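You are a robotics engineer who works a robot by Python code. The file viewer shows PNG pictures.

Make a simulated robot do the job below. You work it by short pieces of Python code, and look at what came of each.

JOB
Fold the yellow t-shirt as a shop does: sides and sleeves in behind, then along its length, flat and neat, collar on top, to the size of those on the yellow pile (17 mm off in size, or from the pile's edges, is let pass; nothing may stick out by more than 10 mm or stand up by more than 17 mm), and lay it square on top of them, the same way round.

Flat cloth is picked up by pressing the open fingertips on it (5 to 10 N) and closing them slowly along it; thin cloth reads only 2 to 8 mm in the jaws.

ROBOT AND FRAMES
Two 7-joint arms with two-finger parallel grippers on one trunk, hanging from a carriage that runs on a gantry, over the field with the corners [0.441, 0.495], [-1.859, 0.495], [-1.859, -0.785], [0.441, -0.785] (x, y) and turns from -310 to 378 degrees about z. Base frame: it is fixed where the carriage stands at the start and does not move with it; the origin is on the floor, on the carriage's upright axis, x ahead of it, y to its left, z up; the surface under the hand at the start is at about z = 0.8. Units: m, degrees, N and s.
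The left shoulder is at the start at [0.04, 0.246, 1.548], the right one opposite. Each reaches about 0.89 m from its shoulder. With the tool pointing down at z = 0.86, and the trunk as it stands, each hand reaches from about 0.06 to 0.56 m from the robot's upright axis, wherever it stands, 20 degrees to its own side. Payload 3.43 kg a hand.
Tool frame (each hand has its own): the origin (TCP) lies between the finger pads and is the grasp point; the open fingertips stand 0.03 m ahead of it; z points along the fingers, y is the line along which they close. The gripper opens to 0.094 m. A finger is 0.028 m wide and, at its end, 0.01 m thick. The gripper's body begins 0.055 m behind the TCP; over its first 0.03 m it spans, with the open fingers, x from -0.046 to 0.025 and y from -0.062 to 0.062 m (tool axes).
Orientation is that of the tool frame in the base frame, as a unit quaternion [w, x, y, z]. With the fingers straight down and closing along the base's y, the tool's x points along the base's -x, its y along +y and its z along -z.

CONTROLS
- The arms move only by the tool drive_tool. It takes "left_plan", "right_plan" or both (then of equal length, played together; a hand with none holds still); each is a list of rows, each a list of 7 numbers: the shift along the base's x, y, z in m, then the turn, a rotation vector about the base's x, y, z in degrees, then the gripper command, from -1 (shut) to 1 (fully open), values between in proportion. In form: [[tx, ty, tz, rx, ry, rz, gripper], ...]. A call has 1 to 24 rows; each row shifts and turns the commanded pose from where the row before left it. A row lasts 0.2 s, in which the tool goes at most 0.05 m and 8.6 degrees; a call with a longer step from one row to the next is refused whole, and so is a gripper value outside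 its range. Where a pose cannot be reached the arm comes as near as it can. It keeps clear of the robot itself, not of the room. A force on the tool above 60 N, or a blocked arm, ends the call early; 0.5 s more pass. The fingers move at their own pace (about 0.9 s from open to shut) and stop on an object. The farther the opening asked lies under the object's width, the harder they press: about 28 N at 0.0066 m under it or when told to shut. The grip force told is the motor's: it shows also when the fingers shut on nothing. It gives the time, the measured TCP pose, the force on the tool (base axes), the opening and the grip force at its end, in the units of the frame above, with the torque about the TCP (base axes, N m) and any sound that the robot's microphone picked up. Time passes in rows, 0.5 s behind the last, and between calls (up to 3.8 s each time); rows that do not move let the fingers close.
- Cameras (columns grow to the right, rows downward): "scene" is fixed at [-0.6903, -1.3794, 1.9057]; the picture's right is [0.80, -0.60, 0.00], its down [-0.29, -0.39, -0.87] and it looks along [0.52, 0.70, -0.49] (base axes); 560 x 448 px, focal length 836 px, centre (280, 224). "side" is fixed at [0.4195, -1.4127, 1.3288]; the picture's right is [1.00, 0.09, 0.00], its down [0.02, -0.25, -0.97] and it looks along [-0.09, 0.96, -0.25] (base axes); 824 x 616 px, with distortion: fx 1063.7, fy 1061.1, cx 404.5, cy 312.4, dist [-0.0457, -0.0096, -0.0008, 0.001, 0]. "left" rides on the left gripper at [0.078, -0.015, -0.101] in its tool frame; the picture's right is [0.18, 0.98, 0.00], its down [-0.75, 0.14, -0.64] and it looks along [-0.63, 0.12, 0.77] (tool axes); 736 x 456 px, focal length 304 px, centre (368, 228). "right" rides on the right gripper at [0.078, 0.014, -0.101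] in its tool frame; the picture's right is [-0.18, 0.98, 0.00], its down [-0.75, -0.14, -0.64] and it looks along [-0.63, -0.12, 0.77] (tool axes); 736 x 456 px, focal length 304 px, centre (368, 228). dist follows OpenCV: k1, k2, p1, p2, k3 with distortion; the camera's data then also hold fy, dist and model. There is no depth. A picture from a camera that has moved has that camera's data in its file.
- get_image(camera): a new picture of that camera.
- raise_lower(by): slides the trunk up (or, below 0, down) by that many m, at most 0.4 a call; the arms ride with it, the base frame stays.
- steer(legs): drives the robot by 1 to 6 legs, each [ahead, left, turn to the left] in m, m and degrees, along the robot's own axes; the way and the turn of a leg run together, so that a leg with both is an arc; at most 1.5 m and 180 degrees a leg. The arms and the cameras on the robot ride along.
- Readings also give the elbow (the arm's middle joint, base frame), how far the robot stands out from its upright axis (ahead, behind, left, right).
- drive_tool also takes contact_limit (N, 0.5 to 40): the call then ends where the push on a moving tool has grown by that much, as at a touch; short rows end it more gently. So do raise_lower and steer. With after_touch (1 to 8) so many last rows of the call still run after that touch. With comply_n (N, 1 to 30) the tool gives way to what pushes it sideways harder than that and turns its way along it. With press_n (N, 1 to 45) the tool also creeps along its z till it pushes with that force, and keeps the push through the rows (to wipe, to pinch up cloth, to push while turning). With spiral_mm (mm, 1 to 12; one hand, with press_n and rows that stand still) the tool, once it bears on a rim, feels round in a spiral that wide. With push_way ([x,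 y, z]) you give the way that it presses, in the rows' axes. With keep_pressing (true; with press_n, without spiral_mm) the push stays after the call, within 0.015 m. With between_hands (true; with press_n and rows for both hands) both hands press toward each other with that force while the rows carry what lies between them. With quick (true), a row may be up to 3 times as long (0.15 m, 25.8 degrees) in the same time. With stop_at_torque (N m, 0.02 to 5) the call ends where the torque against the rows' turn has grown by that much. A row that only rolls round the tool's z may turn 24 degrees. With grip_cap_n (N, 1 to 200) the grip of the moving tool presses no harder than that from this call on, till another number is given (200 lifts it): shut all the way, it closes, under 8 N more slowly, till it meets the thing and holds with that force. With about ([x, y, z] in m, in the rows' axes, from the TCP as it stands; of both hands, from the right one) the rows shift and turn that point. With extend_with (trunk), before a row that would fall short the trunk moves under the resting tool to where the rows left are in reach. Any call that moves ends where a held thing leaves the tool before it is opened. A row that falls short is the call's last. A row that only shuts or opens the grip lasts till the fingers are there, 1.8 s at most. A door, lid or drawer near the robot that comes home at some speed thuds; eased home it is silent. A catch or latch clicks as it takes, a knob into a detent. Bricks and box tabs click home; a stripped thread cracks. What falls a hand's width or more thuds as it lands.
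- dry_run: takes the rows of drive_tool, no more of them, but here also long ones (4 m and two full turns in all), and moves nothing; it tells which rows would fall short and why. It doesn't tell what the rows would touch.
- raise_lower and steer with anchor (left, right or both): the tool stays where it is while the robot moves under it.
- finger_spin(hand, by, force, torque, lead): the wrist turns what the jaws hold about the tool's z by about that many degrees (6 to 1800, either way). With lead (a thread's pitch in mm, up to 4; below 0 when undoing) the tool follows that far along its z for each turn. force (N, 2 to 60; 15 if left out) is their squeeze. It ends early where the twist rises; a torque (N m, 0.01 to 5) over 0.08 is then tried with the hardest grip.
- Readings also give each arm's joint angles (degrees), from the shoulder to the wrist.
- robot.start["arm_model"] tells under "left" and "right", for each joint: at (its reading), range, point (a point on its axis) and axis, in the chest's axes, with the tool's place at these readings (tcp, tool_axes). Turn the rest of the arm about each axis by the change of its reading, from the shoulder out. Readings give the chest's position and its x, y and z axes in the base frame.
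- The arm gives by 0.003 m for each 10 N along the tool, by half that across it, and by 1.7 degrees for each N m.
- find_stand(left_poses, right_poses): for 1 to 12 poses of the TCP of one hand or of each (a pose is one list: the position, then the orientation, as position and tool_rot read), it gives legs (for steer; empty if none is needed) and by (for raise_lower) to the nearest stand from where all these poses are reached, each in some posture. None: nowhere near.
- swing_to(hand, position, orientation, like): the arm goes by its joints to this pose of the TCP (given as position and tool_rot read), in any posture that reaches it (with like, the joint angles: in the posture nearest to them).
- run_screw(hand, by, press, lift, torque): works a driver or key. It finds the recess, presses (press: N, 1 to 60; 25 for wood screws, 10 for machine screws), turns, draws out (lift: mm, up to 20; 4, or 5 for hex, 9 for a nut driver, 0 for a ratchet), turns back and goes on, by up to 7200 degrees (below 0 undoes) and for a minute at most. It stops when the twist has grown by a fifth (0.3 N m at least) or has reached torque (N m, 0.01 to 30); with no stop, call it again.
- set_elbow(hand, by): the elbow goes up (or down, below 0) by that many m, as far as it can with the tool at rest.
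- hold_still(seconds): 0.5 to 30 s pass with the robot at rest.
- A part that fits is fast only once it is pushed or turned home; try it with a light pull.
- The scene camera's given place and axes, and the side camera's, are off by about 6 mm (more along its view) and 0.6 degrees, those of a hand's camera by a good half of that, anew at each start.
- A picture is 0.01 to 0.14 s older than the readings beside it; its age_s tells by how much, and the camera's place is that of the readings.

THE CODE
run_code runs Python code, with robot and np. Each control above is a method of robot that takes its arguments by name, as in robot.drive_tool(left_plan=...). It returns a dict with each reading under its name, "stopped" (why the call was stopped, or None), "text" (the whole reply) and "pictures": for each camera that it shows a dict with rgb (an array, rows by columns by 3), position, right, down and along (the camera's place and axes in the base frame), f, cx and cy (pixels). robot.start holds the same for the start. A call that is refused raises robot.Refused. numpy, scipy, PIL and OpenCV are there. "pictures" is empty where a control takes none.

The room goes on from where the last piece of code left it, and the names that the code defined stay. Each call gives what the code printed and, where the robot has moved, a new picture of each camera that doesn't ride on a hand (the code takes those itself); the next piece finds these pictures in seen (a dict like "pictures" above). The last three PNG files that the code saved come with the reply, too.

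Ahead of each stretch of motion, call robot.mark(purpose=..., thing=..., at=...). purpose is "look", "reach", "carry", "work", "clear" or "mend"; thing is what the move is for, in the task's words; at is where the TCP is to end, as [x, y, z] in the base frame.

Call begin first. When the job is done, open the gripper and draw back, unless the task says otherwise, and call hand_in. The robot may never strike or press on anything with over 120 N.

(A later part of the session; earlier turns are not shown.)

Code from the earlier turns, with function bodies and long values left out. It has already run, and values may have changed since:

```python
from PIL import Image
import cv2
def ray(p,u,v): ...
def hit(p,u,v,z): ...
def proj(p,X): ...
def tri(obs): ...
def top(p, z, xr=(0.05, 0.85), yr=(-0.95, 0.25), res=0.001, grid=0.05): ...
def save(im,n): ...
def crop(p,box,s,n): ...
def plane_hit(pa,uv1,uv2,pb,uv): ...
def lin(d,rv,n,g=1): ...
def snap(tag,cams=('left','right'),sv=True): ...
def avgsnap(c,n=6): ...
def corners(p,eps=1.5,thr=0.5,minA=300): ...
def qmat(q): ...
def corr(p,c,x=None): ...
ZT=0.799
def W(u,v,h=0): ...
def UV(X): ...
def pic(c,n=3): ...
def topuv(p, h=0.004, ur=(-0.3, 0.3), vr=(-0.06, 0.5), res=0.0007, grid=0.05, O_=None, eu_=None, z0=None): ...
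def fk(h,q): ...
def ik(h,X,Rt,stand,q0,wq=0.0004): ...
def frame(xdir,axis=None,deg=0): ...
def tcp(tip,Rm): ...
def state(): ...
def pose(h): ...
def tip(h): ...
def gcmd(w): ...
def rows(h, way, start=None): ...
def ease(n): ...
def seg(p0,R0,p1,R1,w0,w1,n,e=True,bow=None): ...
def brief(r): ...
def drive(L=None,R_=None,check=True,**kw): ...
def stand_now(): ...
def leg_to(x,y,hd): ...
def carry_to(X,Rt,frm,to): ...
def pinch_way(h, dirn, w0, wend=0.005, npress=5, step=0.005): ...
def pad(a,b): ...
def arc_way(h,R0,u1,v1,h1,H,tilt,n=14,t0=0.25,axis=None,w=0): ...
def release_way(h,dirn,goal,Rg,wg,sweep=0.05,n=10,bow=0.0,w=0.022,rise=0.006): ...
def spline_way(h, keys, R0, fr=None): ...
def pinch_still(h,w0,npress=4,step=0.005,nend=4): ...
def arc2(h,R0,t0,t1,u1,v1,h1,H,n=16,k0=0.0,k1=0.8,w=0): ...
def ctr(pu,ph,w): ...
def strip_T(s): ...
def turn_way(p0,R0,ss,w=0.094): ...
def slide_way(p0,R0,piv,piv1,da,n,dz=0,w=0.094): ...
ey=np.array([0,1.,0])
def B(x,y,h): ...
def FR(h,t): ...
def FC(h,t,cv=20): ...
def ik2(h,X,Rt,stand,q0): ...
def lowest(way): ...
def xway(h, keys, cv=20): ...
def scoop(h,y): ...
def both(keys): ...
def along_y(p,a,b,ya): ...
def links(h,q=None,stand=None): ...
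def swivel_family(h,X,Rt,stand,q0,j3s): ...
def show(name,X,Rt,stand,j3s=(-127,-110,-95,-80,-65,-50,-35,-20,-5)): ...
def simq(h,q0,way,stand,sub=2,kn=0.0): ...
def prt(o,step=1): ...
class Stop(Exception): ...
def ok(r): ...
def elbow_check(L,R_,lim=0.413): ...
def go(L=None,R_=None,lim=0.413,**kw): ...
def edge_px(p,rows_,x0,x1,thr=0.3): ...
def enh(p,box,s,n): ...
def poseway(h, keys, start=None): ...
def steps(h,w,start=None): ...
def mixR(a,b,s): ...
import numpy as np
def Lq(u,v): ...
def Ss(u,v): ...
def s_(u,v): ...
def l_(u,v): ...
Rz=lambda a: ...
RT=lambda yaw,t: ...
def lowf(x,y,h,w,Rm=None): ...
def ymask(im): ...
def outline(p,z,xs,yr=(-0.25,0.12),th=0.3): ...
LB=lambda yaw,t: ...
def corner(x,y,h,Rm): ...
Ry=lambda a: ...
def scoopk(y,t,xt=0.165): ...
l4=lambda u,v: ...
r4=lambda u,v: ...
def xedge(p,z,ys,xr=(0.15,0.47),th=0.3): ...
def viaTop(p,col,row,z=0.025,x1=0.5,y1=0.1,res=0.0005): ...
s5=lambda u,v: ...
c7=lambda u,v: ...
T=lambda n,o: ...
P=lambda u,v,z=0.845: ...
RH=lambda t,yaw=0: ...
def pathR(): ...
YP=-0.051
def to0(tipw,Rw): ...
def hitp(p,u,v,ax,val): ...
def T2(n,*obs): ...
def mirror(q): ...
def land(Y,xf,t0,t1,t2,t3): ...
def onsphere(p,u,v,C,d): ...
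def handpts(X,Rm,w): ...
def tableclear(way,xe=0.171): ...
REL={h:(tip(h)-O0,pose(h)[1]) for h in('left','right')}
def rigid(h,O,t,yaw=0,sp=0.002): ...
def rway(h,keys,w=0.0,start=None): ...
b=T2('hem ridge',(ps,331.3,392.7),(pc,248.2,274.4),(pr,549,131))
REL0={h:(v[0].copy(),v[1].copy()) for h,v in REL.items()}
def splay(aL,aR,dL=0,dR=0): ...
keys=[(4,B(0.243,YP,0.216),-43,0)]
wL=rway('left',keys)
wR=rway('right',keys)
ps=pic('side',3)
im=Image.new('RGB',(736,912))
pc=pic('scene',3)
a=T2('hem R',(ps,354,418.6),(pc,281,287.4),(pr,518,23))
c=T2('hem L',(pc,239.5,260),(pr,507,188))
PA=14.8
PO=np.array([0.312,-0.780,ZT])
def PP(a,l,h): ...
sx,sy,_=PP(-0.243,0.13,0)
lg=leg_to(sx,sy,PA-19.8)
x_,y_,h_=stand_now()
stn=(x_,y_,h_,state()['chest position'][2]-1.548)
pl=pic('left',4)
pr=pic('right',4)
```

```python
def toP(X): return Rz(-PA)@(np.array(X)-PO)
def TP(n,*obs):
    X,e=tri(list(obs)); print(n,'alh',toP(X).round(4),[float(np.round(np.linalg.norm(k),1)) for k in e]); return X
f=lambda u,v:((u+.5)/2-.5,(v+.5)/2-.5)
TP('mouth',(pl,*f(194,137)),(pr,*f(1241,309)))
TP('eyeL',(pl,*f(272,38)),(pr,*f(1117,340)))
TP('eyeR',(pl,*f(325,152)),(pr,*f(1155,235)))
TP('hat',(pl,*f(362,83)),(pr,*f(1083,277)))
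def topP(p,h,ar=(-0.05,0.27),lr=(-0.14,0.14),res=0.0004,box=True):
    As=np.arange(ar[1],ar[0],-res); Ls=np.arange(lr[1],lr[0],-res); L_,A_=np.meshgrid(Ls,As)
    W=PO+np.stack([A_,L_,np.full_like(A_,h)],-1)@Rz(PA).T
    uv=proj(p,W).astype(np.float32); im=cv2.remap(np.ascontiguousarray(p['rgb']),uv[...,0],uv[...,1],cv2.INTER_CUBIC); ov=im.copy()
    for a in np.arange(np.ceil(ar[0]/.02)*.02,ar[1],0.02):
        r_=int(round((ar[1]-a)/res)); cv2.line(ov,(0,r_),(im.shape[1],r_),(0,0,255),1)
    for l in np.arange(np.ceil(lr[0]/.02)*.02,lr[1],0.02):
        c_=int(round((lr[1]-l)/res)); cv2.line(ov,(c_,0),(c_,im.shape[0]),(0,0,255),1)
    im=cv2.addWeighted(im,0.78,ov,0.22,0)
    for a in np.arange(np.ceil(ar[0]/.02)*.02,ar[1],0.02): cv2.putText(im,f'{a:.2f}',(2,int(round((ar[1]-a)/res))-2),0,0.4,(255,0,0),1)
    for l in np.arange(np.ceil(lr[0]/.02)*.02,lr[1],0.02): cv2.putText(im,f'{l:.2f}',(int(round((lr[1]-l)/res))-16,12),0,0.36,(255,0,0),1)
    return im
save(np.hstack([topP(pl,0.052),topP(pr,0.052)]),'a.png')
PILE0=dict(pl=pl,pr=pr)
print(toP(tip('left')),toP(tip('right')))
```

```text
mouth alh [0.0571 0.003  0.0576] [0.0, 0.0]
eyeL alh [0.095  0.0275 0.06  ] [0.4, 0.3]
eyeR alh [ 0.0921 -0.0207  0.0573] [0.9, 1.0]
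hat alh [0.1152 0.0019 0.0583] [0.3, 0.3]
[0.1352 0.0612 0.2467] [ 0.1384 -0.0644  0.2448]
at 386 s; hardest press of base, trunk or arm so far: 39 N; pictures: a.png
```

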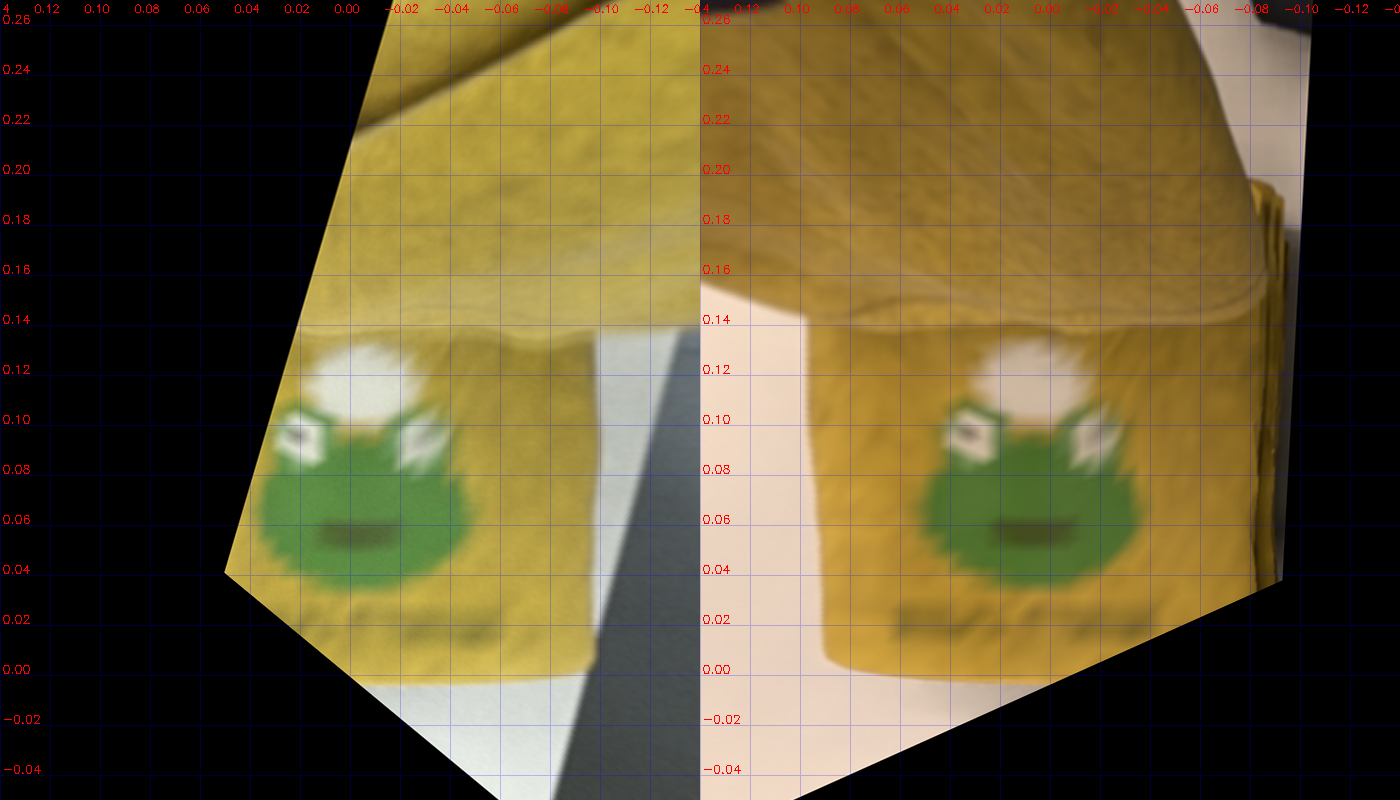

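```python
HP=0.058
save(np.hstack([topP(pl,HP,lr=(-0.12,0.12)),topP(pr,HP,lr=(-0.12,0.12))]),'a.png')
def pileclear(way):
    out=[]
    for X,Rm,w in way:
        P=np.array([toP(p) for p in handpts(X,Rm,max(w,0.013))])
        d=np.maximum.reduce([-0.006-P[:,0],P[:,0]-0.22,np.abs(P[:,1])-0.095,P[:,2]-HP]); out.append(min(d.min(),P[:,2].min()))
    return np.round(out,3)
L0=0.002; YW=PA+0.3
K1=[(3,PP(0.175,L0,0.245),-44,YW),(6,PP(0.213,L0,0.236),-46,YW),(8,PP(0.214,L0,0.213),-49,YW),(12,PP(0.168,L0,0.169),-56,YW),(16,PP(0.120,L0,0.124),-64,YW)]
wL=rway('left',K1); wR=rway('right',K1)
print(steps('left',wL),steps('right',wR))
oL=simq('left',state()['left_joint angles'],wL,stn); oR=simq('right',state()['right_joint angles'],wR,stn); prt(oL,3); prt(oR,3)
print([links(h,o[5][0],stn)[4:].round(3).tolist() for h,o in (('left',oL),('right',oR))])
print(max(handpts(*k)[:,2].max() for k in wL+wR),pileclear(wL),pileclear(wR))
K2=[(3,PP(0.089,L0,0.096),-71,YW),(5,PP(0.072,L0,0.084),-75,YW),(8,PP(0.052,L0,0.080),-78,YW)]
w2L=rway('left',K2,start=wL[-1][:2]); w2R=rway('right',K2,start=wR[-1][:2]); print(pileclear(w2L),pileclear(w2R))
prt(simq('left',oL[-1][0],w2L,stn),4); prt(simq('right',oR[-1][0],w2R,stn),4)
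```

```text
(np.float64(0.0194), np.float64(2.0)) (np.float64(0.0194), np.float64(2.0))
    [ -3.  34. -58. 136.  42. -59. -60.] 0.0 [ 0.123 -0.307  1.114]
    [ -2.  37. -48. 133.  21. -59. -41.] 0.0 [ 0.136 -0.291  1.125]
    [ -1.  37. -48. 128.  20. -54. -41.] 0.0 [ 0.139 -0.292  1.125]
    [ -5.  35. -54. 123.  34. -42. -54.] 0.0 [ 0.117 -0.303  1.116]
    [-10.  32. -59. 118.  44. -29. -63.] 0.0 [ 0.084 -0.319  1.108]
    [-14.  28. -64. 110.  50. -15. -67.] 0.0 [ 0.06  -0.336  1.103]
    [-14.  28. -64. 110.  50. -15. -67.] 0.0 [ 0.06  -0.336  1.103]
    [ -3.  21. -33. 130. -13. -72. -55.] 0.0 [ 0.067 -1.072  1.086]
    [  2.  17. -33. 123. -13. -70. -56.] 0.0 [ 0.097 -1.055  1.082]
    [  5.  20. -39. 118.  -5. -63. -58.] 0.0 [ 0.114 -1.069  1.088]
    [  2.  26. -47. 116.  11. -51. -66.] 0.0 [ 0.091 -1.095  1.095]
    [ -5.  30. -51. 115.  22. -37. -72.] 0.0 [ 0.049 -1.112  1.102]
    [-10.  31. -54. 111.  28. -21. -73.] 0.0 [ 0.018 -1.118  1.108]
    [-10.  31. -54. 111.  28. -21. -73.] 0.0 [ 0.018 -1.118  1.108]
[[[0.289, -0.533, 1.146], [0.34, -0.589, 1.167], [0.38, -0.608, 1.135]], [[0.336, -0.896, 1.161], [0.385, -0.84, 1.185], [0.423, -0.826, 1.147]]]
1.1958413373629846 [0.171 0.171 0.17  0.169 0.166 0.161 0.151 0.138 0.126 0.115 0.104 0.093 0.08  0.066 0.052 0.038] [0.173 0.173 0.172 0.171 0.167 0.163 0.153 0.139 0.128 0.117 0.106 0.094 0.083 0.071 0.06  0.045]
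[0.034 0.024 0.018 0.012 0.007 0.005 0.003 0.003] [0.031 0.017 0.005 0.009 0.008 0.006 0.004 0.004]
    [-14.  27. -65. 106.  52. -10. -67.] 0.0 [ 0.054 -0.343  1.101]
    [-17.  21. -68.  93.  58.   6. -67.] 0.0 [ 0.035 -0.373  1.093]
    [-18.  19. -69.  89.  60.  11. -67.] 0.0 [ 0.025 -0.385  1.092]
    [-12.  32. -54. 108.  30. -15. -73.] 0.0 [ 0.01  -1.118  1.11 ]
    [-16.  31. -56.  99.  36.   4. -72.] 0.0 [-0.012 -1.111  1.111]
    [-18.  31. -57.  97.  38.  11. -71.] 0.0 [-0.023 -1.11   1.114]
at 386 s; hardest press of base, trunk or arm so far: 39 N; pictures: a.png
```

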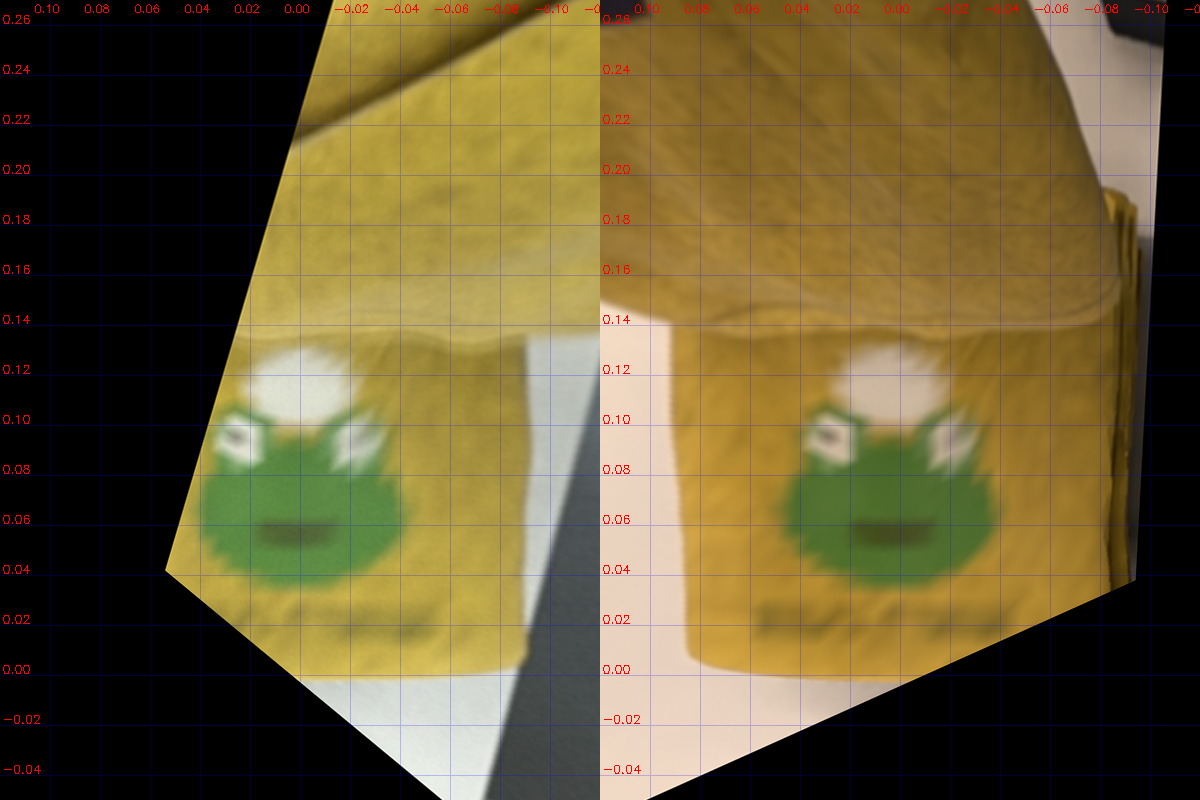

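```python
L0=0.004; YW=PA+0.4
K1=[(3,PP(0.175,L0,0.247),-44,YW),(6,PP(0.215,L0,0.240),-46,YW),(9,PP(0.216,L0,0.213),-49,YW),(13,PP(0.168,L0,0.171),-55,YW),(17,PP(0.118,L0,0.125),-62,YW)]
wL=rway('left',K1); wR=rway('right',K1)
r=go(wL,wR)
pl=pic('left',4); pr=pic('right',4); ps=pic('side',2)
Image.fromarray(pl['rgb']).resize((1472,912),Image.BICUBIC).save('a.png'); Image.fromarray(pr['rgb']).resize((1472,912),Image.BICUBIC).save('b.png')
```

```text
sim left elbow x max 0.143 j2 min 28.8 err 0.0 end [-14.  29. -63. 111.  49. -17. -66.]
  sim right elbow x max 0.117 j2 min 16.4 err 0.0 end [-10.  32. -54. 112.  28. -24. -73.]
t 389.6 stopped None
  left tip uvh [-0.0896 -0.3718  0.1257] tcp [0.3814, -0.6772, 0.9368] F [-0.7, -1.4, 0.5] open 0.012 grip 10.7 q [-12.8, 29.4, -64.6, 111.3, 50.3, -17.5, -65.2]
  right tip uvh [-0.0696 -0.4964  0.1241] tcp [0.4184, -0.8159, 0.937] F [-0.3, 4.5, -1.0] open 0.0129 grip 10.7 q [-7.1, 33.5, -57.8, 111.8, 30.5, -24.9, -71.3]
  stand [0.0445, -0.722, -4.9] [0.0477, -0.7181, 1.409]
  > left joints allow a turn about the tool's z of: [110.0, -260.0]
  > right joints allow a turn about the tool's z of: [250.0, -110.0]
  > hardest press of base, trunk or arm so far: 39 N
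  > stops so far: 4, the hardest at 80 N
  elbows [0.065, -0.33, 1.105] [0.033, -1.129, 1.112]
at 390 s; hardest press of base, trunk or arm so far: 39 N; pictures: scene, side, a.png, b.png
```

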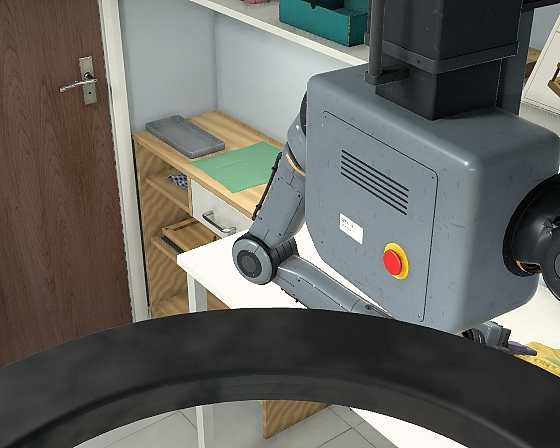

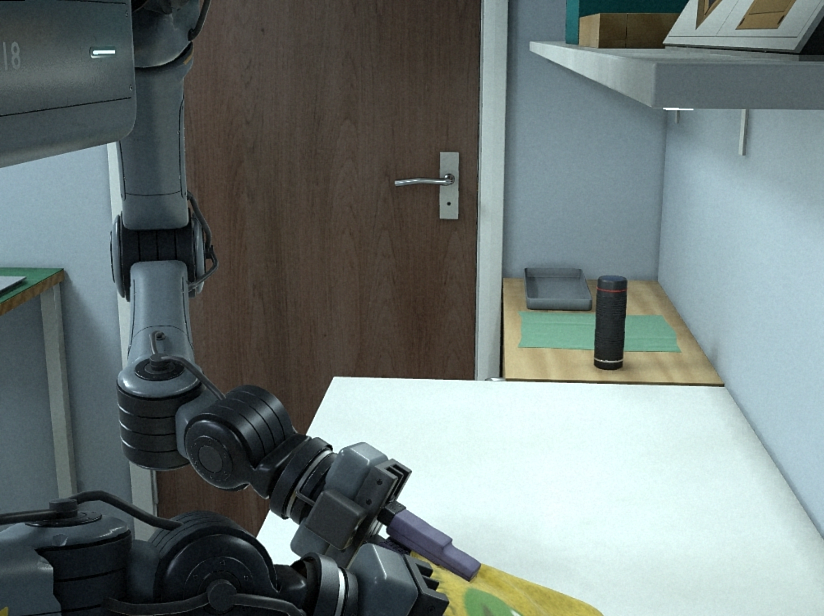

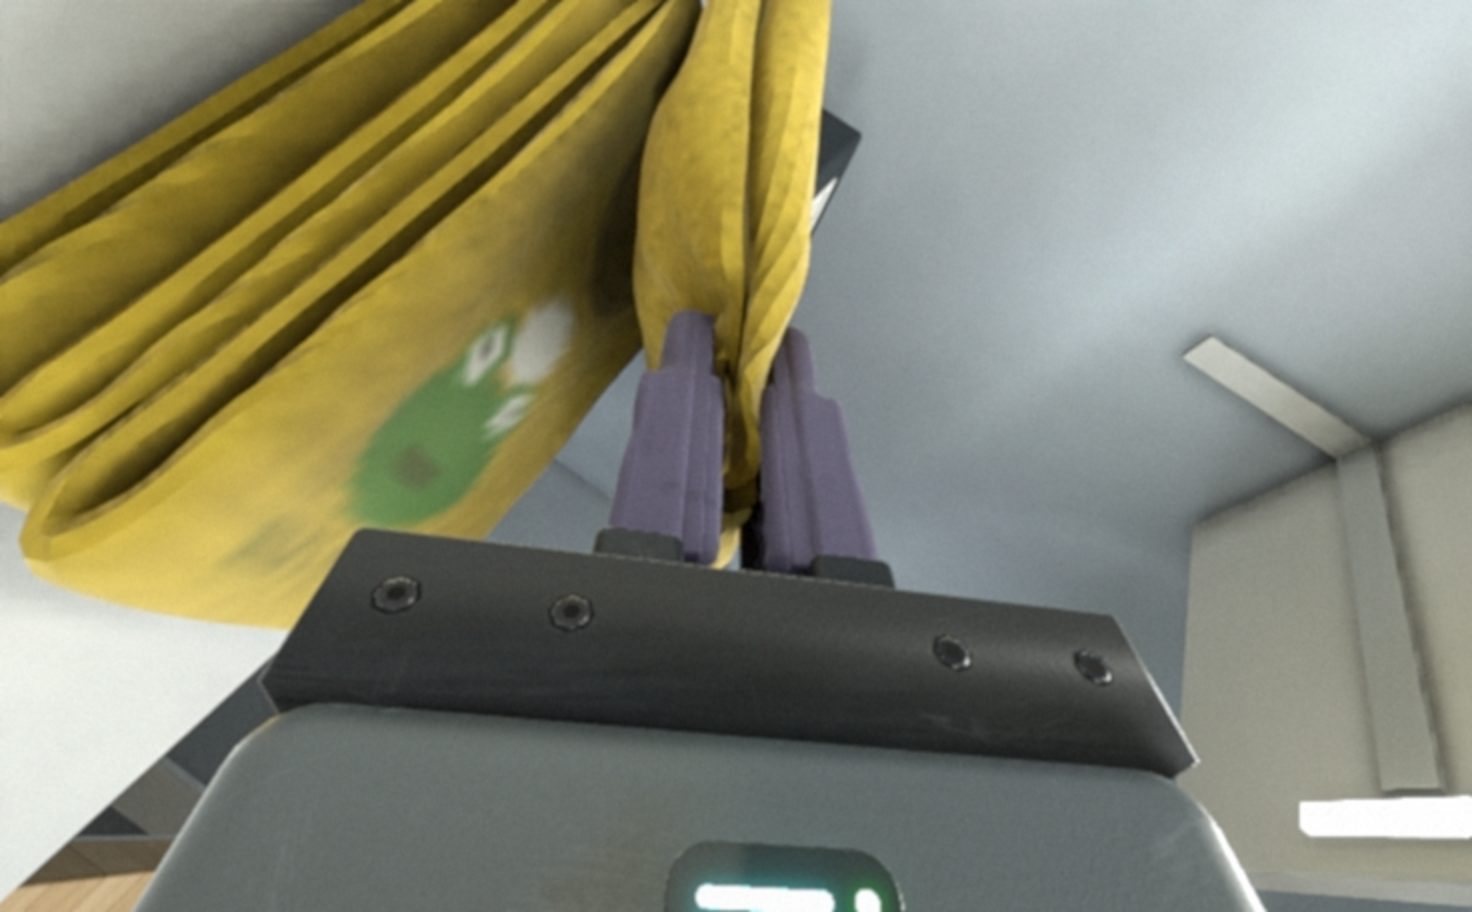

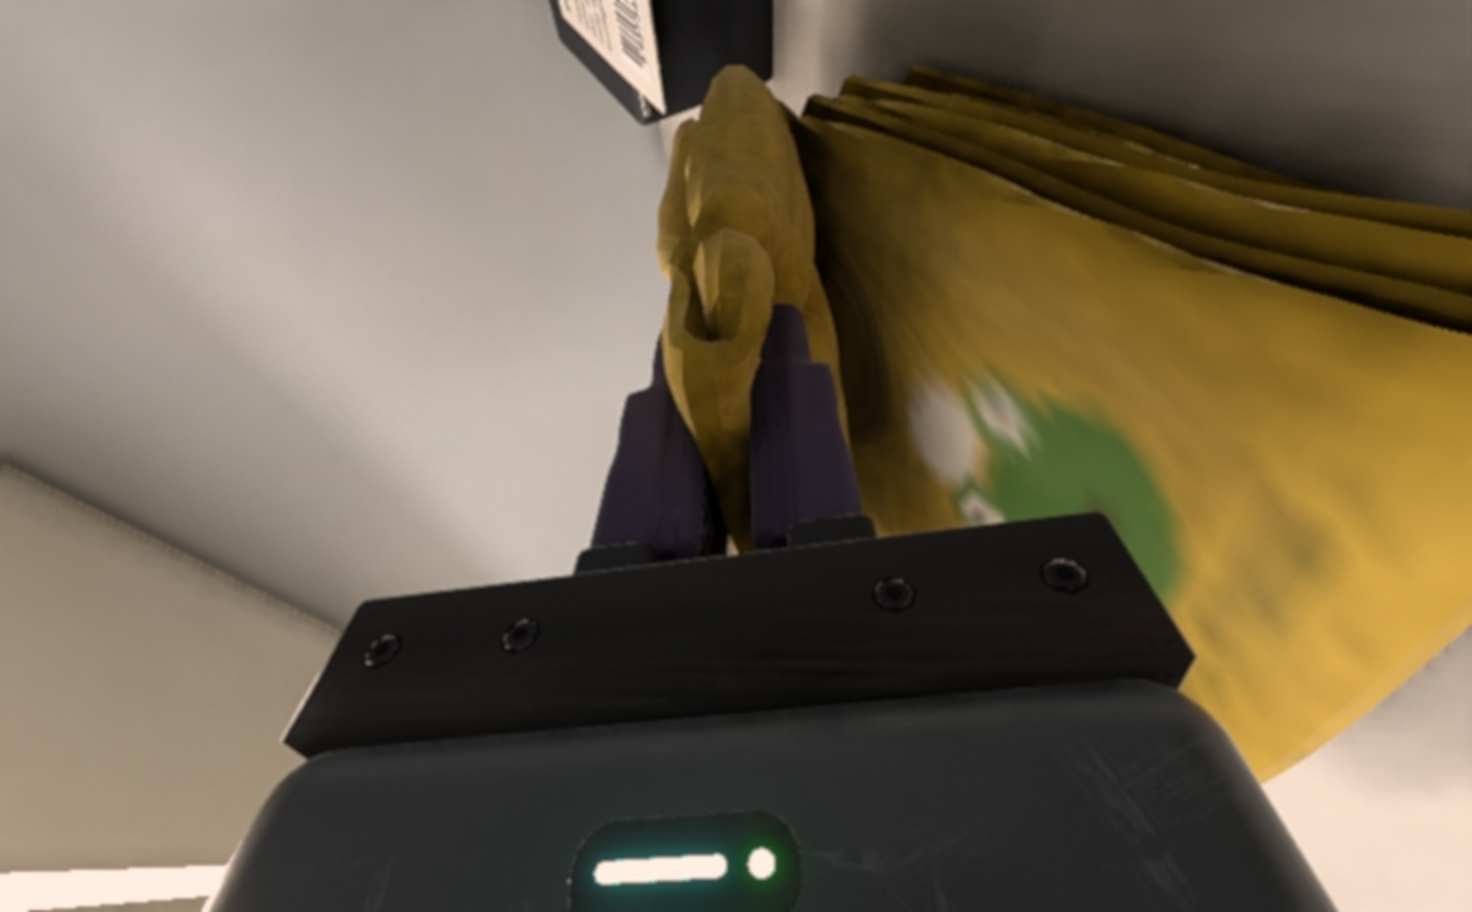

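```python
K2=[(3,PP(0.092,L0,0.102),-67,YW),(6,PP(0.071,L0,0.087),-72,YW),(9,PP(0.055,L0,0.081),-76,YW)]
wL=rway('left',K2); wR=rway('right',K2); print(pileclear(wL),pileclear(wR))
r=go(wL,wR,contact_limit=9)
print(toP(tip('left')),toP(tip('right')))
pl=pic('left',4); pr=pic('right',4)
Image.fromarray(pl['rgb']).resize((1472,912),Image.BICUBIC).save('a.png'); Image.fromarray(pr['rgb']).resize((1472,912),Image.BICUBIC).save('b.png')
```

```text
[0.036 0.032 0.025 0.019 0.014 0.01  0.007 0.005 0.004] [0.038 0.028 0.018 0.009 0.013 0.011 0.008 0.006 0.005]
  sim left elbow x max 0.059 j2 min 20.7 err 0.0 end [-17.  21. -70.  91.  61.   8. -67.]
  sim right elbow x max 0.026 j2 min 32.5 err 0.0 end [-15.  33. -62.  98.  41.   6. -70.]
t 394.4 stopped None
  left tip uvh [-0.1529 -0.3782  0.0819] tcp [0.3173, -0.6926, 0.8871] F [-0.4, -1.6, -0.7] open 0.012 grip 10.9 q [-16.8, 20.8, -70.6, 91.1, 61.3, 7.9, -66.2]
  right tip uvh [-0.1325 -0.5034  0.0811] tcp [0.3545, -0.8318, 0.8871] F [-0.7, 5.4, -2.5] open 0.0129 grip 10.6 q [-14.7, 32.4, -61.4, 98.0, 41.0, 6.1, -70.3]
  stand [0.0445, -0.722, -4.9] [0.0476, -0.7181, 1.4089]
  > left joints allow a turn about the tool's z of: [110.0, -270.0]
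  > right joints allow a turn about the tool's z of: [280.0, -110.0]
  > hardest press of base, trunk or arm so far: 39 N
  > stops so far: 4, the hardest at 80 N
  elbows [0.032, -0.377, 1.093] [-0.008, -1.119, 1.114]
[0.0525 0.0679 0.0819] [ 0.057  -0.0589  0.0811]
at 395 s; hardest press of base, trunk or arm so far: 39 N; pictures: scene, side, a.png, b.png
```

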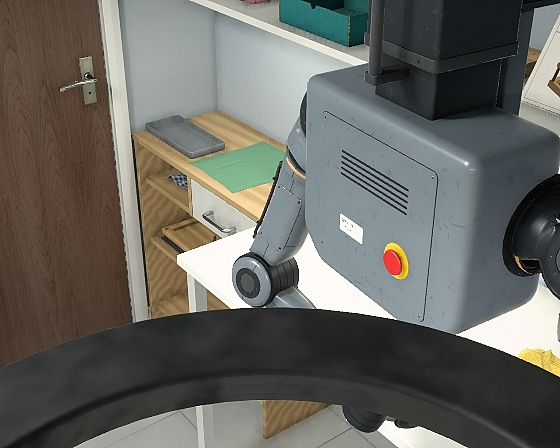

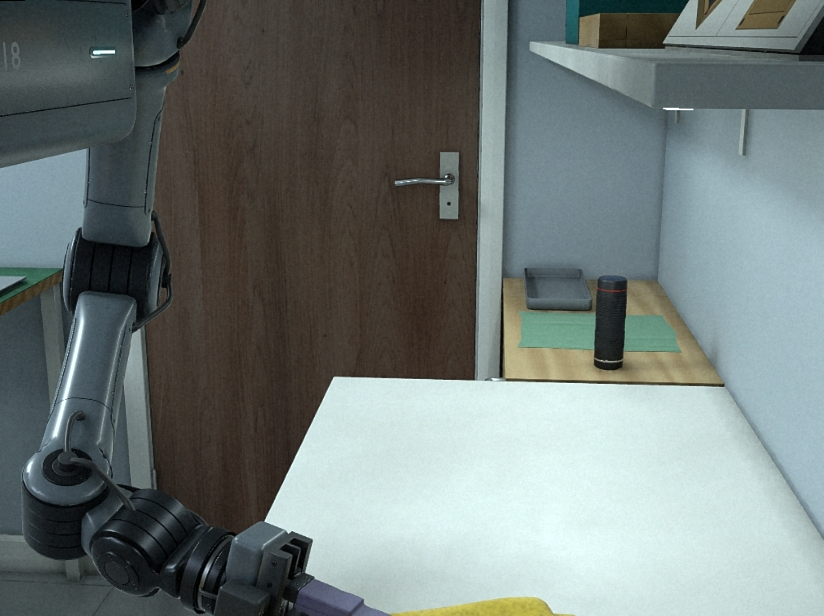

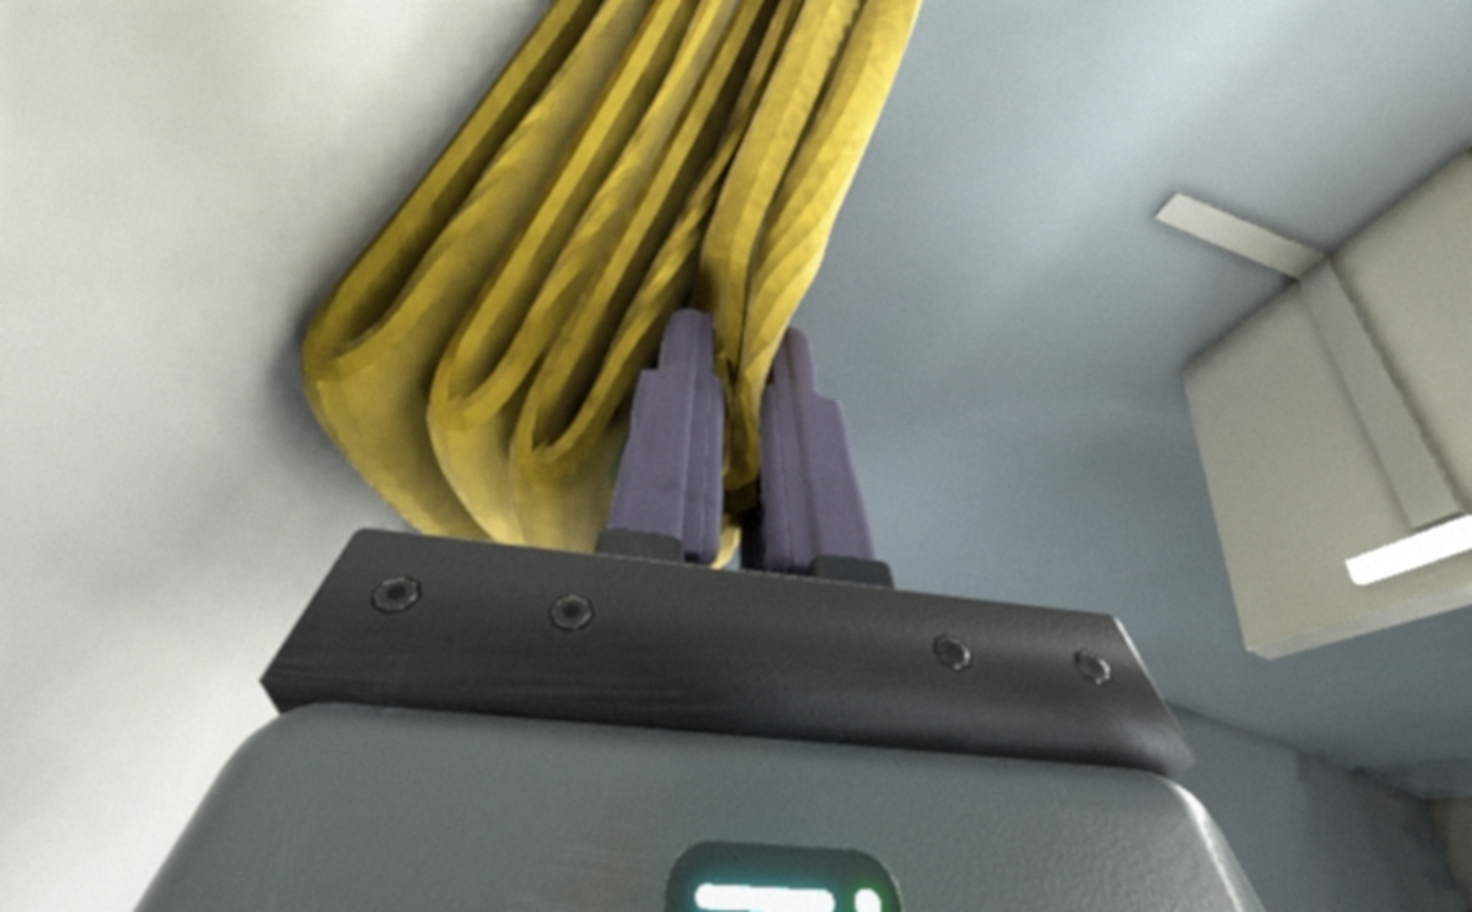

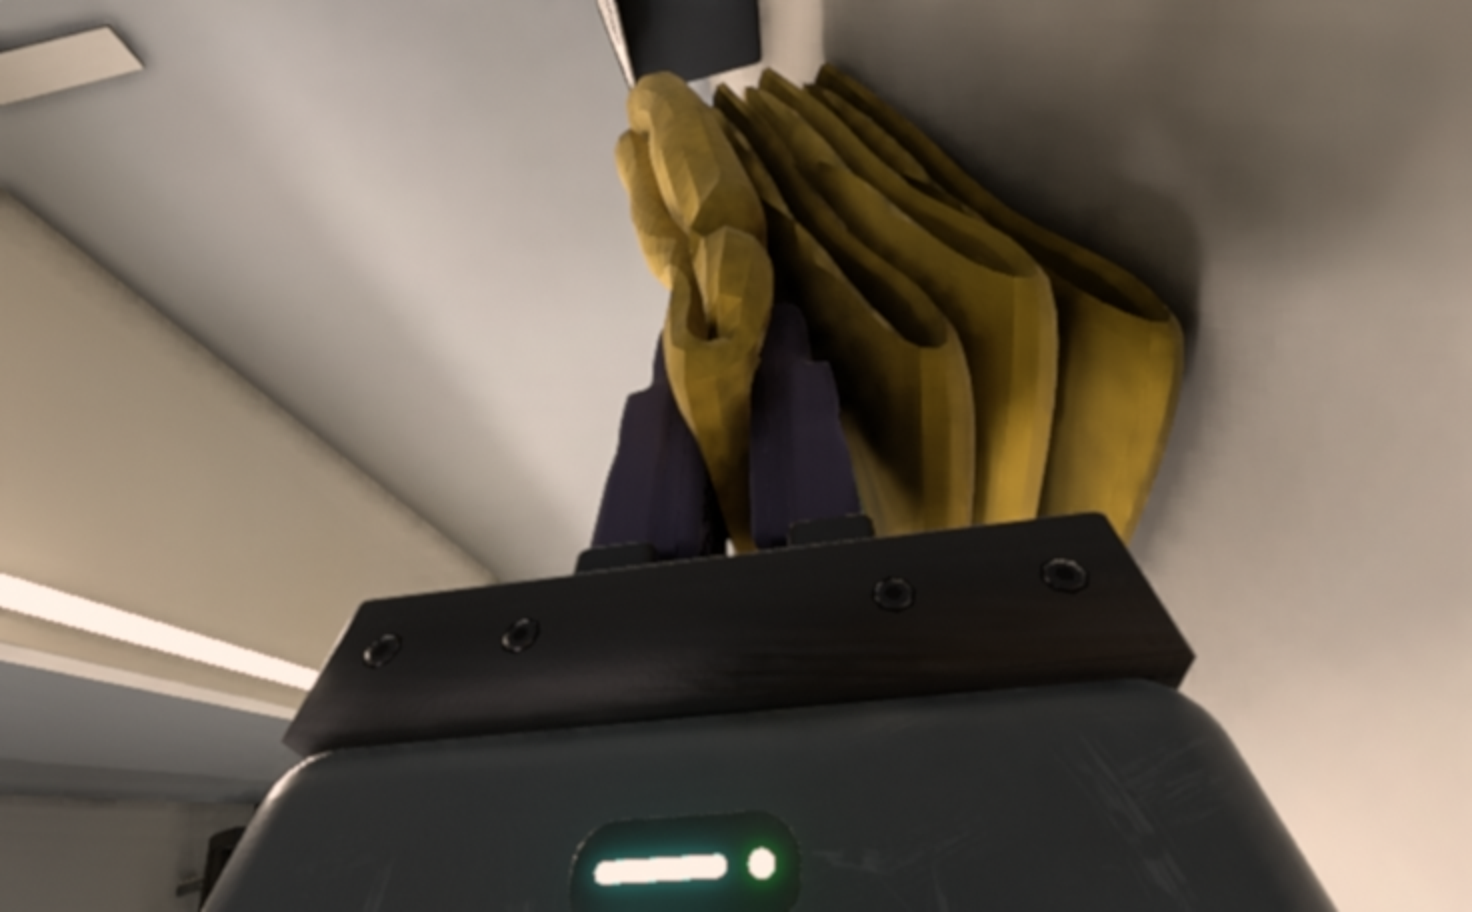

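```python
def rayP(p,u,v):
    d=ray(p,u,v); d=d[1] if isinstance(d,tuple) else d
    return toP(p['position']),Rz(-PA)@d
def hP(p,u,v,ax,val):
    o,d=rayP(p,u,v); return (o+d*(val-o[ax])/d[ax]).round(4)
def hplane(p,u,v,h):
    o,d=rayP(p,u,v); X,Rm=pose(h); n=Rz(-PA)@Rm[:,1]; return (o+d*((toP(X)-o)@n)/(d@n)).round(4)
print('cams',toP(pl['position']).round(3),toP(pr['position']).round(3))
print('R packet corner',[hP(pr,*f(712,343),1,l) for l in(-0.08,-0.087,-0.094)])
print('R pile corner',[hP(pr,*f(932,347),1,l) for l in(-0.08,-0.087,-0.094)], hP(pr,*f(932,347),2,0.048))
print('R bottom',hP(pr,*f(1160,320),2,0.008),'mid',hP(pr,*f(1025,276),2,0.028))
print('L packet corner',[hP(pl,*f(742,490),1,l) for l in(0.08,0.087,0.094)])
print('L pile corner',[hP(pl,*f(545,465),1,l) for l in(0.08,0.087,0.094)], hP(pl,*f(545,465),2,0.048))
print('L bottom',hP(pl,*f(325,380),2,0.008),'mid',hP(pl,*f(460,420),2,0.028))
print('R far: packet hem',hP(pr,*f(665,73),0,0.195),hP(pr,*f(665,73),0,0.15),'pile',hP(pr,*f(720,86),0,0.193),hP(pr,*f(768,70),0,0.193),hP(pr,*f(828,65),0,0.193))
print('prev pair: R far corner', toP(tri([(pr,*f(720,86)),(PILE0['pr'],*f(930,52))])[0]))
crop(pr,(290,20,520,200),5,'a.png'); crop(pl,(230,0,480,280),4,'b.png')
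```

```text
cams [-0.021  0.202  0.085] [-0.07  -0.147  0.096]
R packet corner [array([ 0.0347, -0.08  ,  0.0876]), array([ 0.0237, -0.087 ,  0.0886]), array([ 0.0127, -0.094 ,  0.0895])]
R pile corner [array([ 0.0131, -0.08  ,  0.0512]), array([ 0.0043, -0.087 ,  0.056 ]), array([-0.0044, -0.094 ,  0.0607])] [ 0.019  -0.0752  0.048 ]
R bottom [ 0.0089 -0.0739  0.008 ] mid [ 0.0221 -0.0827  0.028 ]
L packet corner [array([0.0187, 0.08  , 0.0942]), array([0.0164, 0.087 , 0.0936]), array([0.0141, 0.094 , 0.0931])]
L pile corner [array([0.0087, 0.08  , 0.0548]), array([0.007 , 0.087 , 0.0565]), array([0.0052, 0.094 , 0.0583])] [0.0155 0.0522 0.048 ]
L bottom [0.0092 0.0793 0.008 ] mid [0.0161 0.0614 0.028 ]
R far: packet hem [ 0.195  -0.0972  0.0672] [ 0.15   -0.1056  0.0722] pile [ 0.193  -0.0888  0.0477] [ 0.193  -0.0898  0.0282] [ 0.193 -0.086  0.004]
prev pair: R far corner [ 0.1996 -0.0844  0.0468]
at 395 s; hardest press of base, trunk or arm so far: 39 N; pictures: a.png, b.png
```

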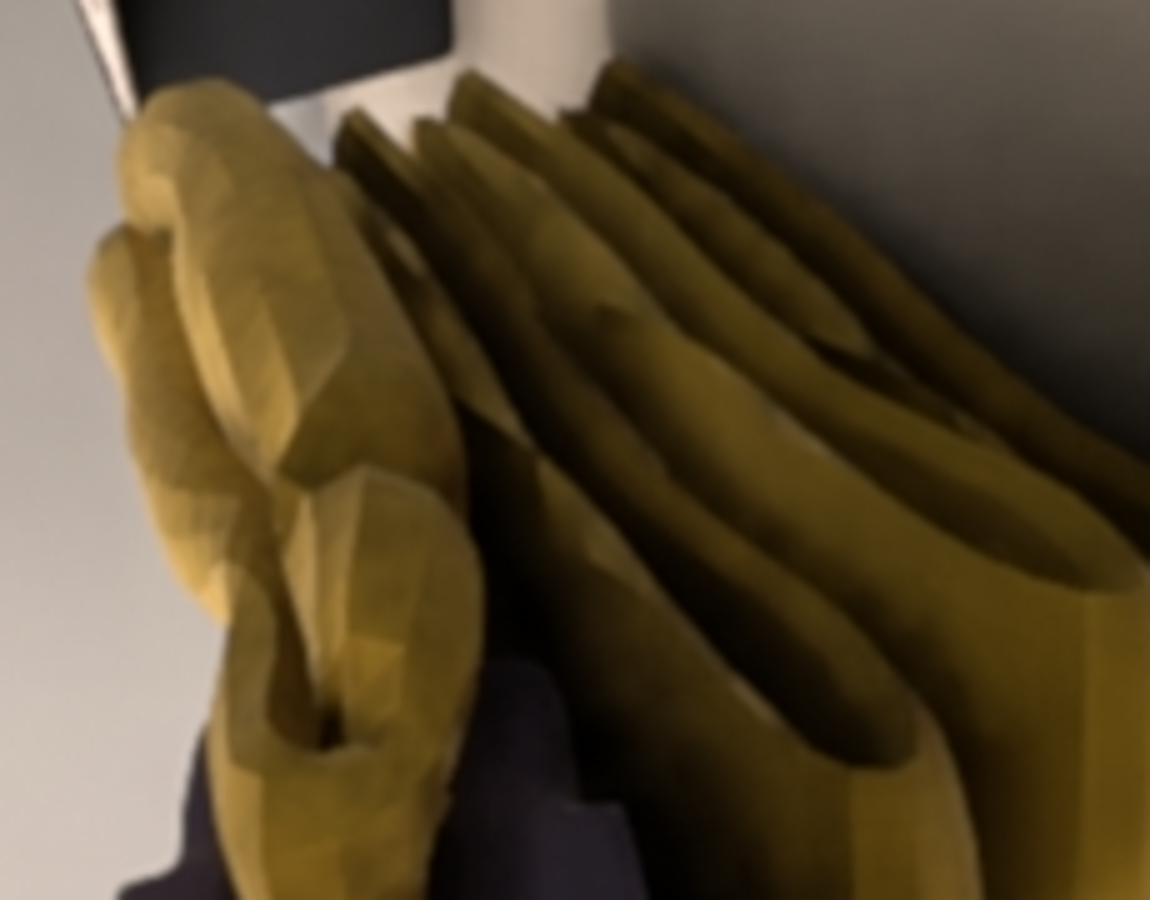

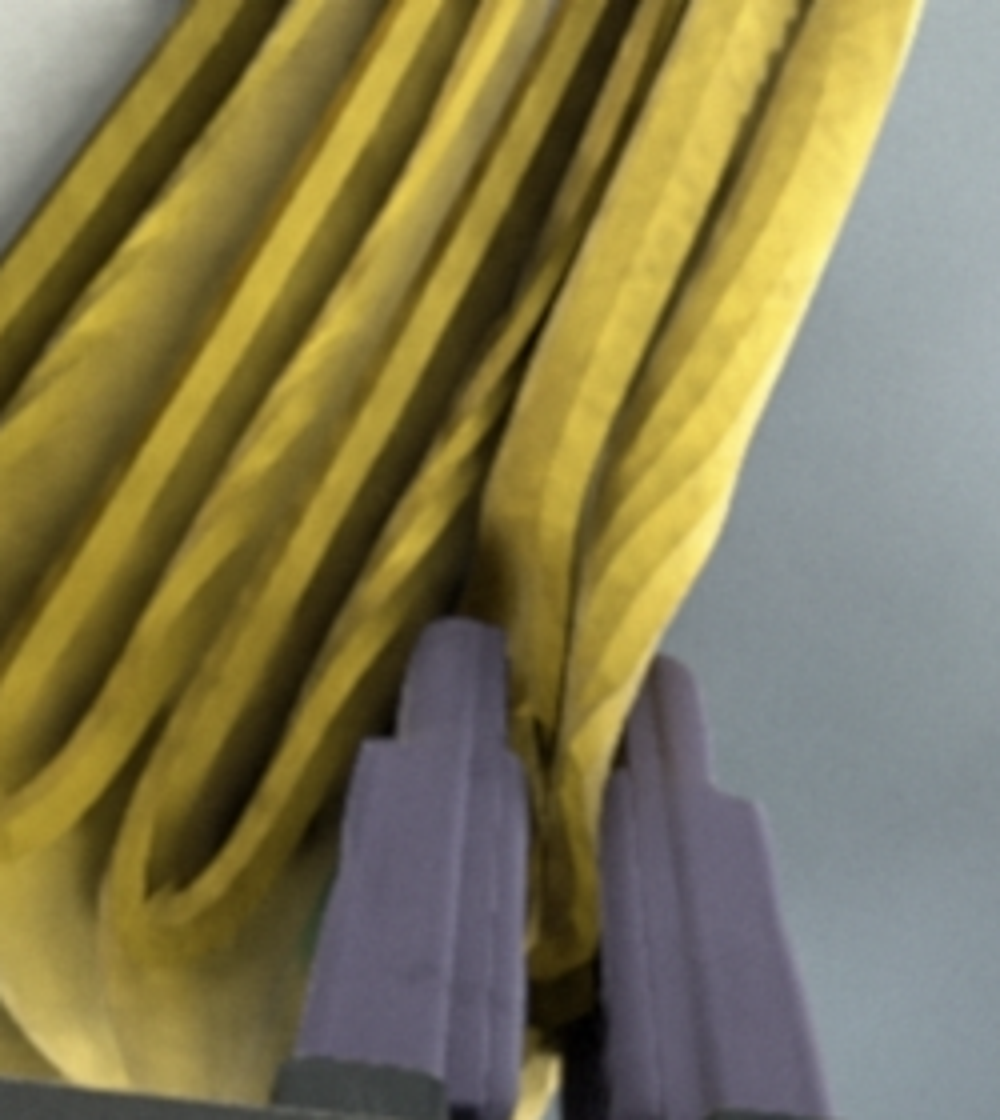

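```python
ps=pic('side',5); pc=pic('scene',5)
crop(ps,(380,576,600,616),6,'a.png'); crop(pc,(505,335,560,385),16,'b.png')
for X in [PP(0.196,0.089,0.058),PP(0.196,0.089,0.085),PP(0.217,0.05,0.08),PP(0.1,0.089,0.085)]: print(proj(ps,X).round(1),proj(pc,X).round(1))
```

```text
[557.2 640.3] [530.8 358.9]
[558.5 610.6] [532.8 348. ]
[600.4 639.6] [555.9 352.4]
[440.5 622.4] [511.7 373.3]
at 395 s; hardest press of base, trunk or arm so far: 39 N; pictures: a.png, b.png
```

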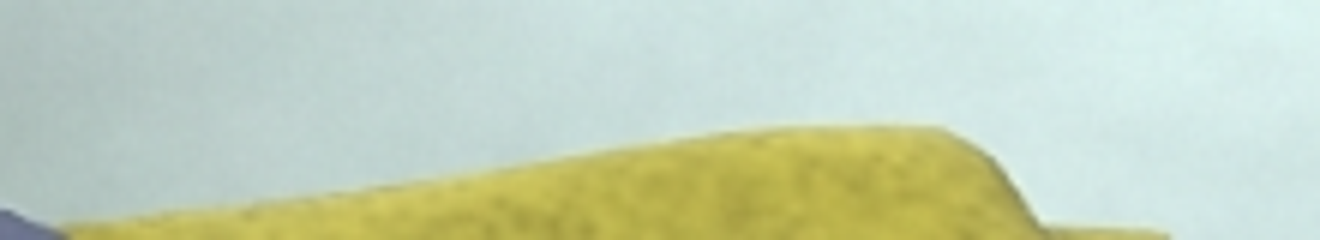

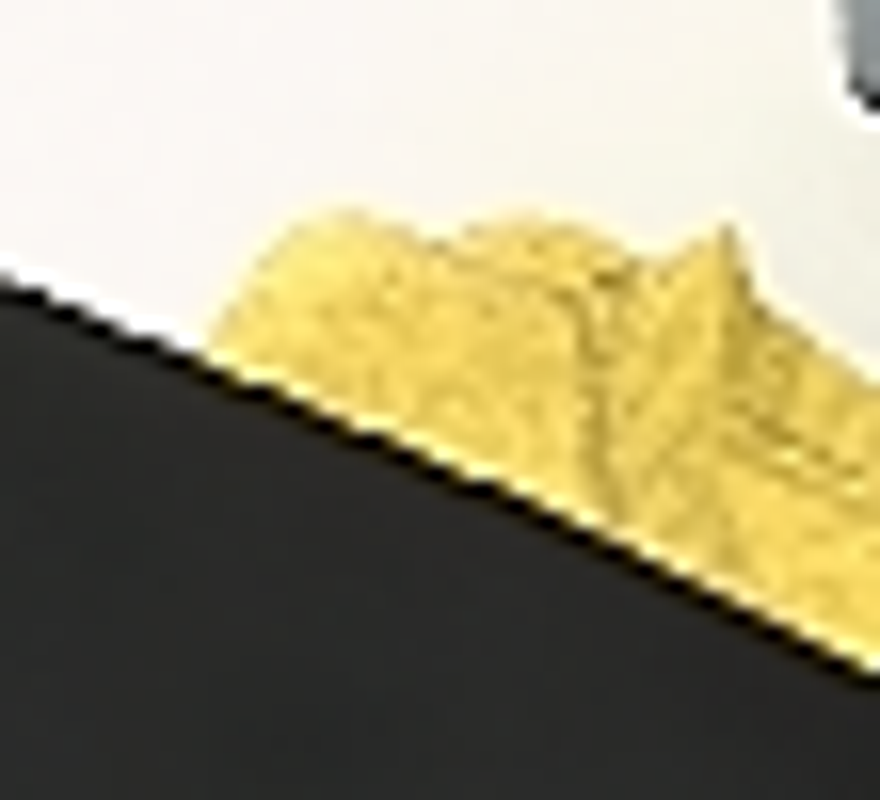

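```python
TP('sh L',(ps,537.5,597.5),(pc,526,347.8))
TP('neck L',(ps,574.3,614.7),(pc,550,348.7))
print('hem L?',hP(pc,538,348,2,0.075),hP(pc,538,348,2,0.065))
for u,v in [(400,612),(440,607.5),(480,601),(520,597)]: print(hP(ps,u,v,1,0.075),hP(ps,u,v,1,0.06))
print(proj(ps,tip('left')+pose('left')[1][:,1]*0.016),proj(ps,tip('left')-pose('left')[1][:,1]*0.016))
```

```text
sh L alh [0.1804 0.0972 0.0926] [1.4, 0.6]
neck L alh [0.1972 0.0568 0.099 ] [1.1, 0.4]
hem L? [0.2151 0.085  0.075 ] [0.2281 0.089  0.065 ]
[0.0655 0.075  0.1059] [0.0629 0.06   0.1149]
[0.0965 0.075  0.1065] [0.0932 0.06   0.1154]
[0.1278 0.075  0.1088] [0.1239 0.06   0.1177]
[0.1595 0.075  0.1089] [0.155  0.06   0.1178]
[389.7195 627.859 ] [379.9662 665.0247]
at 395 s; hardest press of base, trunk or arm so far: 39 N; pictures: none, as the robot has not moved
```

```python
ways={}
for h,sg in (('left',1),('right',-1)):
    T,Rm=rigid(h,PP(0.048,L0+0.001,0.0805),-77,YW); up=Rm[:,1]*np.sign(Rm[2,1]); E=lambda a,l,z: Rz(PA)@np.array([a,l*sg,z])
    ways[h]=poseway(h,[0.0,(2,T,Rm,0.0),(3,T,Rm,0.0),(4,T+up*0.006,Rm,0.024),(5,T+up*0.012,Rm,0.036),(6,T+up*0.0175,Rm,0.046),(7,T+up*0.0175,Rm,0.046),
        (10,T+up*0.0175+E(-0.003,0.022,0.001),Rm,0.046),(13,T+up*0.0175+E(-0.010,0.052,0.001),Rm,0.046),(15,T+up*0.0175+E(-0.016,0.068,0.008),Rm,0.05)])
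    print(steps(h,ways[h]),pileclear(ways[h]))
robot.mark(purpose="clear",thing="folded yellow t-shirt",at=[float(v) for v in ways['right'][-1][0].round(3)])
r=go(ways['left'],ways['right'])
print(toP(tip('left')),toP(tip('right')))
pl=pic('left',4); pr=pic('right',4)
Image.fromarray(pl['rgb']).resize((1472,912),Image.BICUBIC).save('a.png'); Image.fromarray(pr['rgb']).resize((1472,912),Image.BICUBIC).save('b.png')
```

```text
(np.float64(0.0109), np.float64(0.45)) [0.004 0.003 0.003 0.004 0.004 0.004 0.004 0.005 0.005 0.007 0.009 0.009 0.013 0.021 0.029]
(np.float64(0.0109), np.float64(0.51)) [0.004 0.004 0.004 0.005 0.005 0.005 0.005 0.005 0.006 0.006 0.007 0.007 0.007 0.01  0.018]
  sim left elbow x max 0.03 j2 min 20.2 err 0.0 end [-22.  31. -72. 101.  65.  11. -66.]
  sim right elbow x max -0.01 j2 min 32.4 err 0.0 end [-17.  43. -58. 104.  41.   7. -64.]
t 398.6 stopped None
  left tip uvh [-0.1801 -0.3127  0.1062] tcp [0.2816, -0.6312, 0.911] F [-1.9, -1.4, -1.0] open 0.0498 grip 0.0 q [-22.5, 31.0, -71.1, 100.6, 64.5, 11.0, -65.7]
  right tip uvh [-0.1428 -0.5733  0.1061] tcp [0.3533, -0.9025, 0.9115] F [0.5, 3.8, -1.0] open 0.0498 grip 0.1 q [-17.3, 43.3, -57.8, 104.3, 40.6, 7.7, -64.3]
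  stand [0.0445, -0.722, -4.9] [0.0476, -0.7182, 1.4089]
  > left joints allow a turn about the tool's z of: [110.0, -270.0]
  > right joints allow a turn about the tool's z of: [270.0, -110.0]
  > hardest press of base, trunk or arm so far: 39 N
  > stops so far: 4, the hardest at 80 N
  elbows [0.013, -0.318, 1.123] [-0.0129, -1.174, 1.151]
[0.0338 0.1363 0.1062] [ 0.0379 -0.1268  0.1061]
at 399 s; hardest press of base, trunk or arm so far: 39 N; pictures: scene, side, a.png, b.png
```

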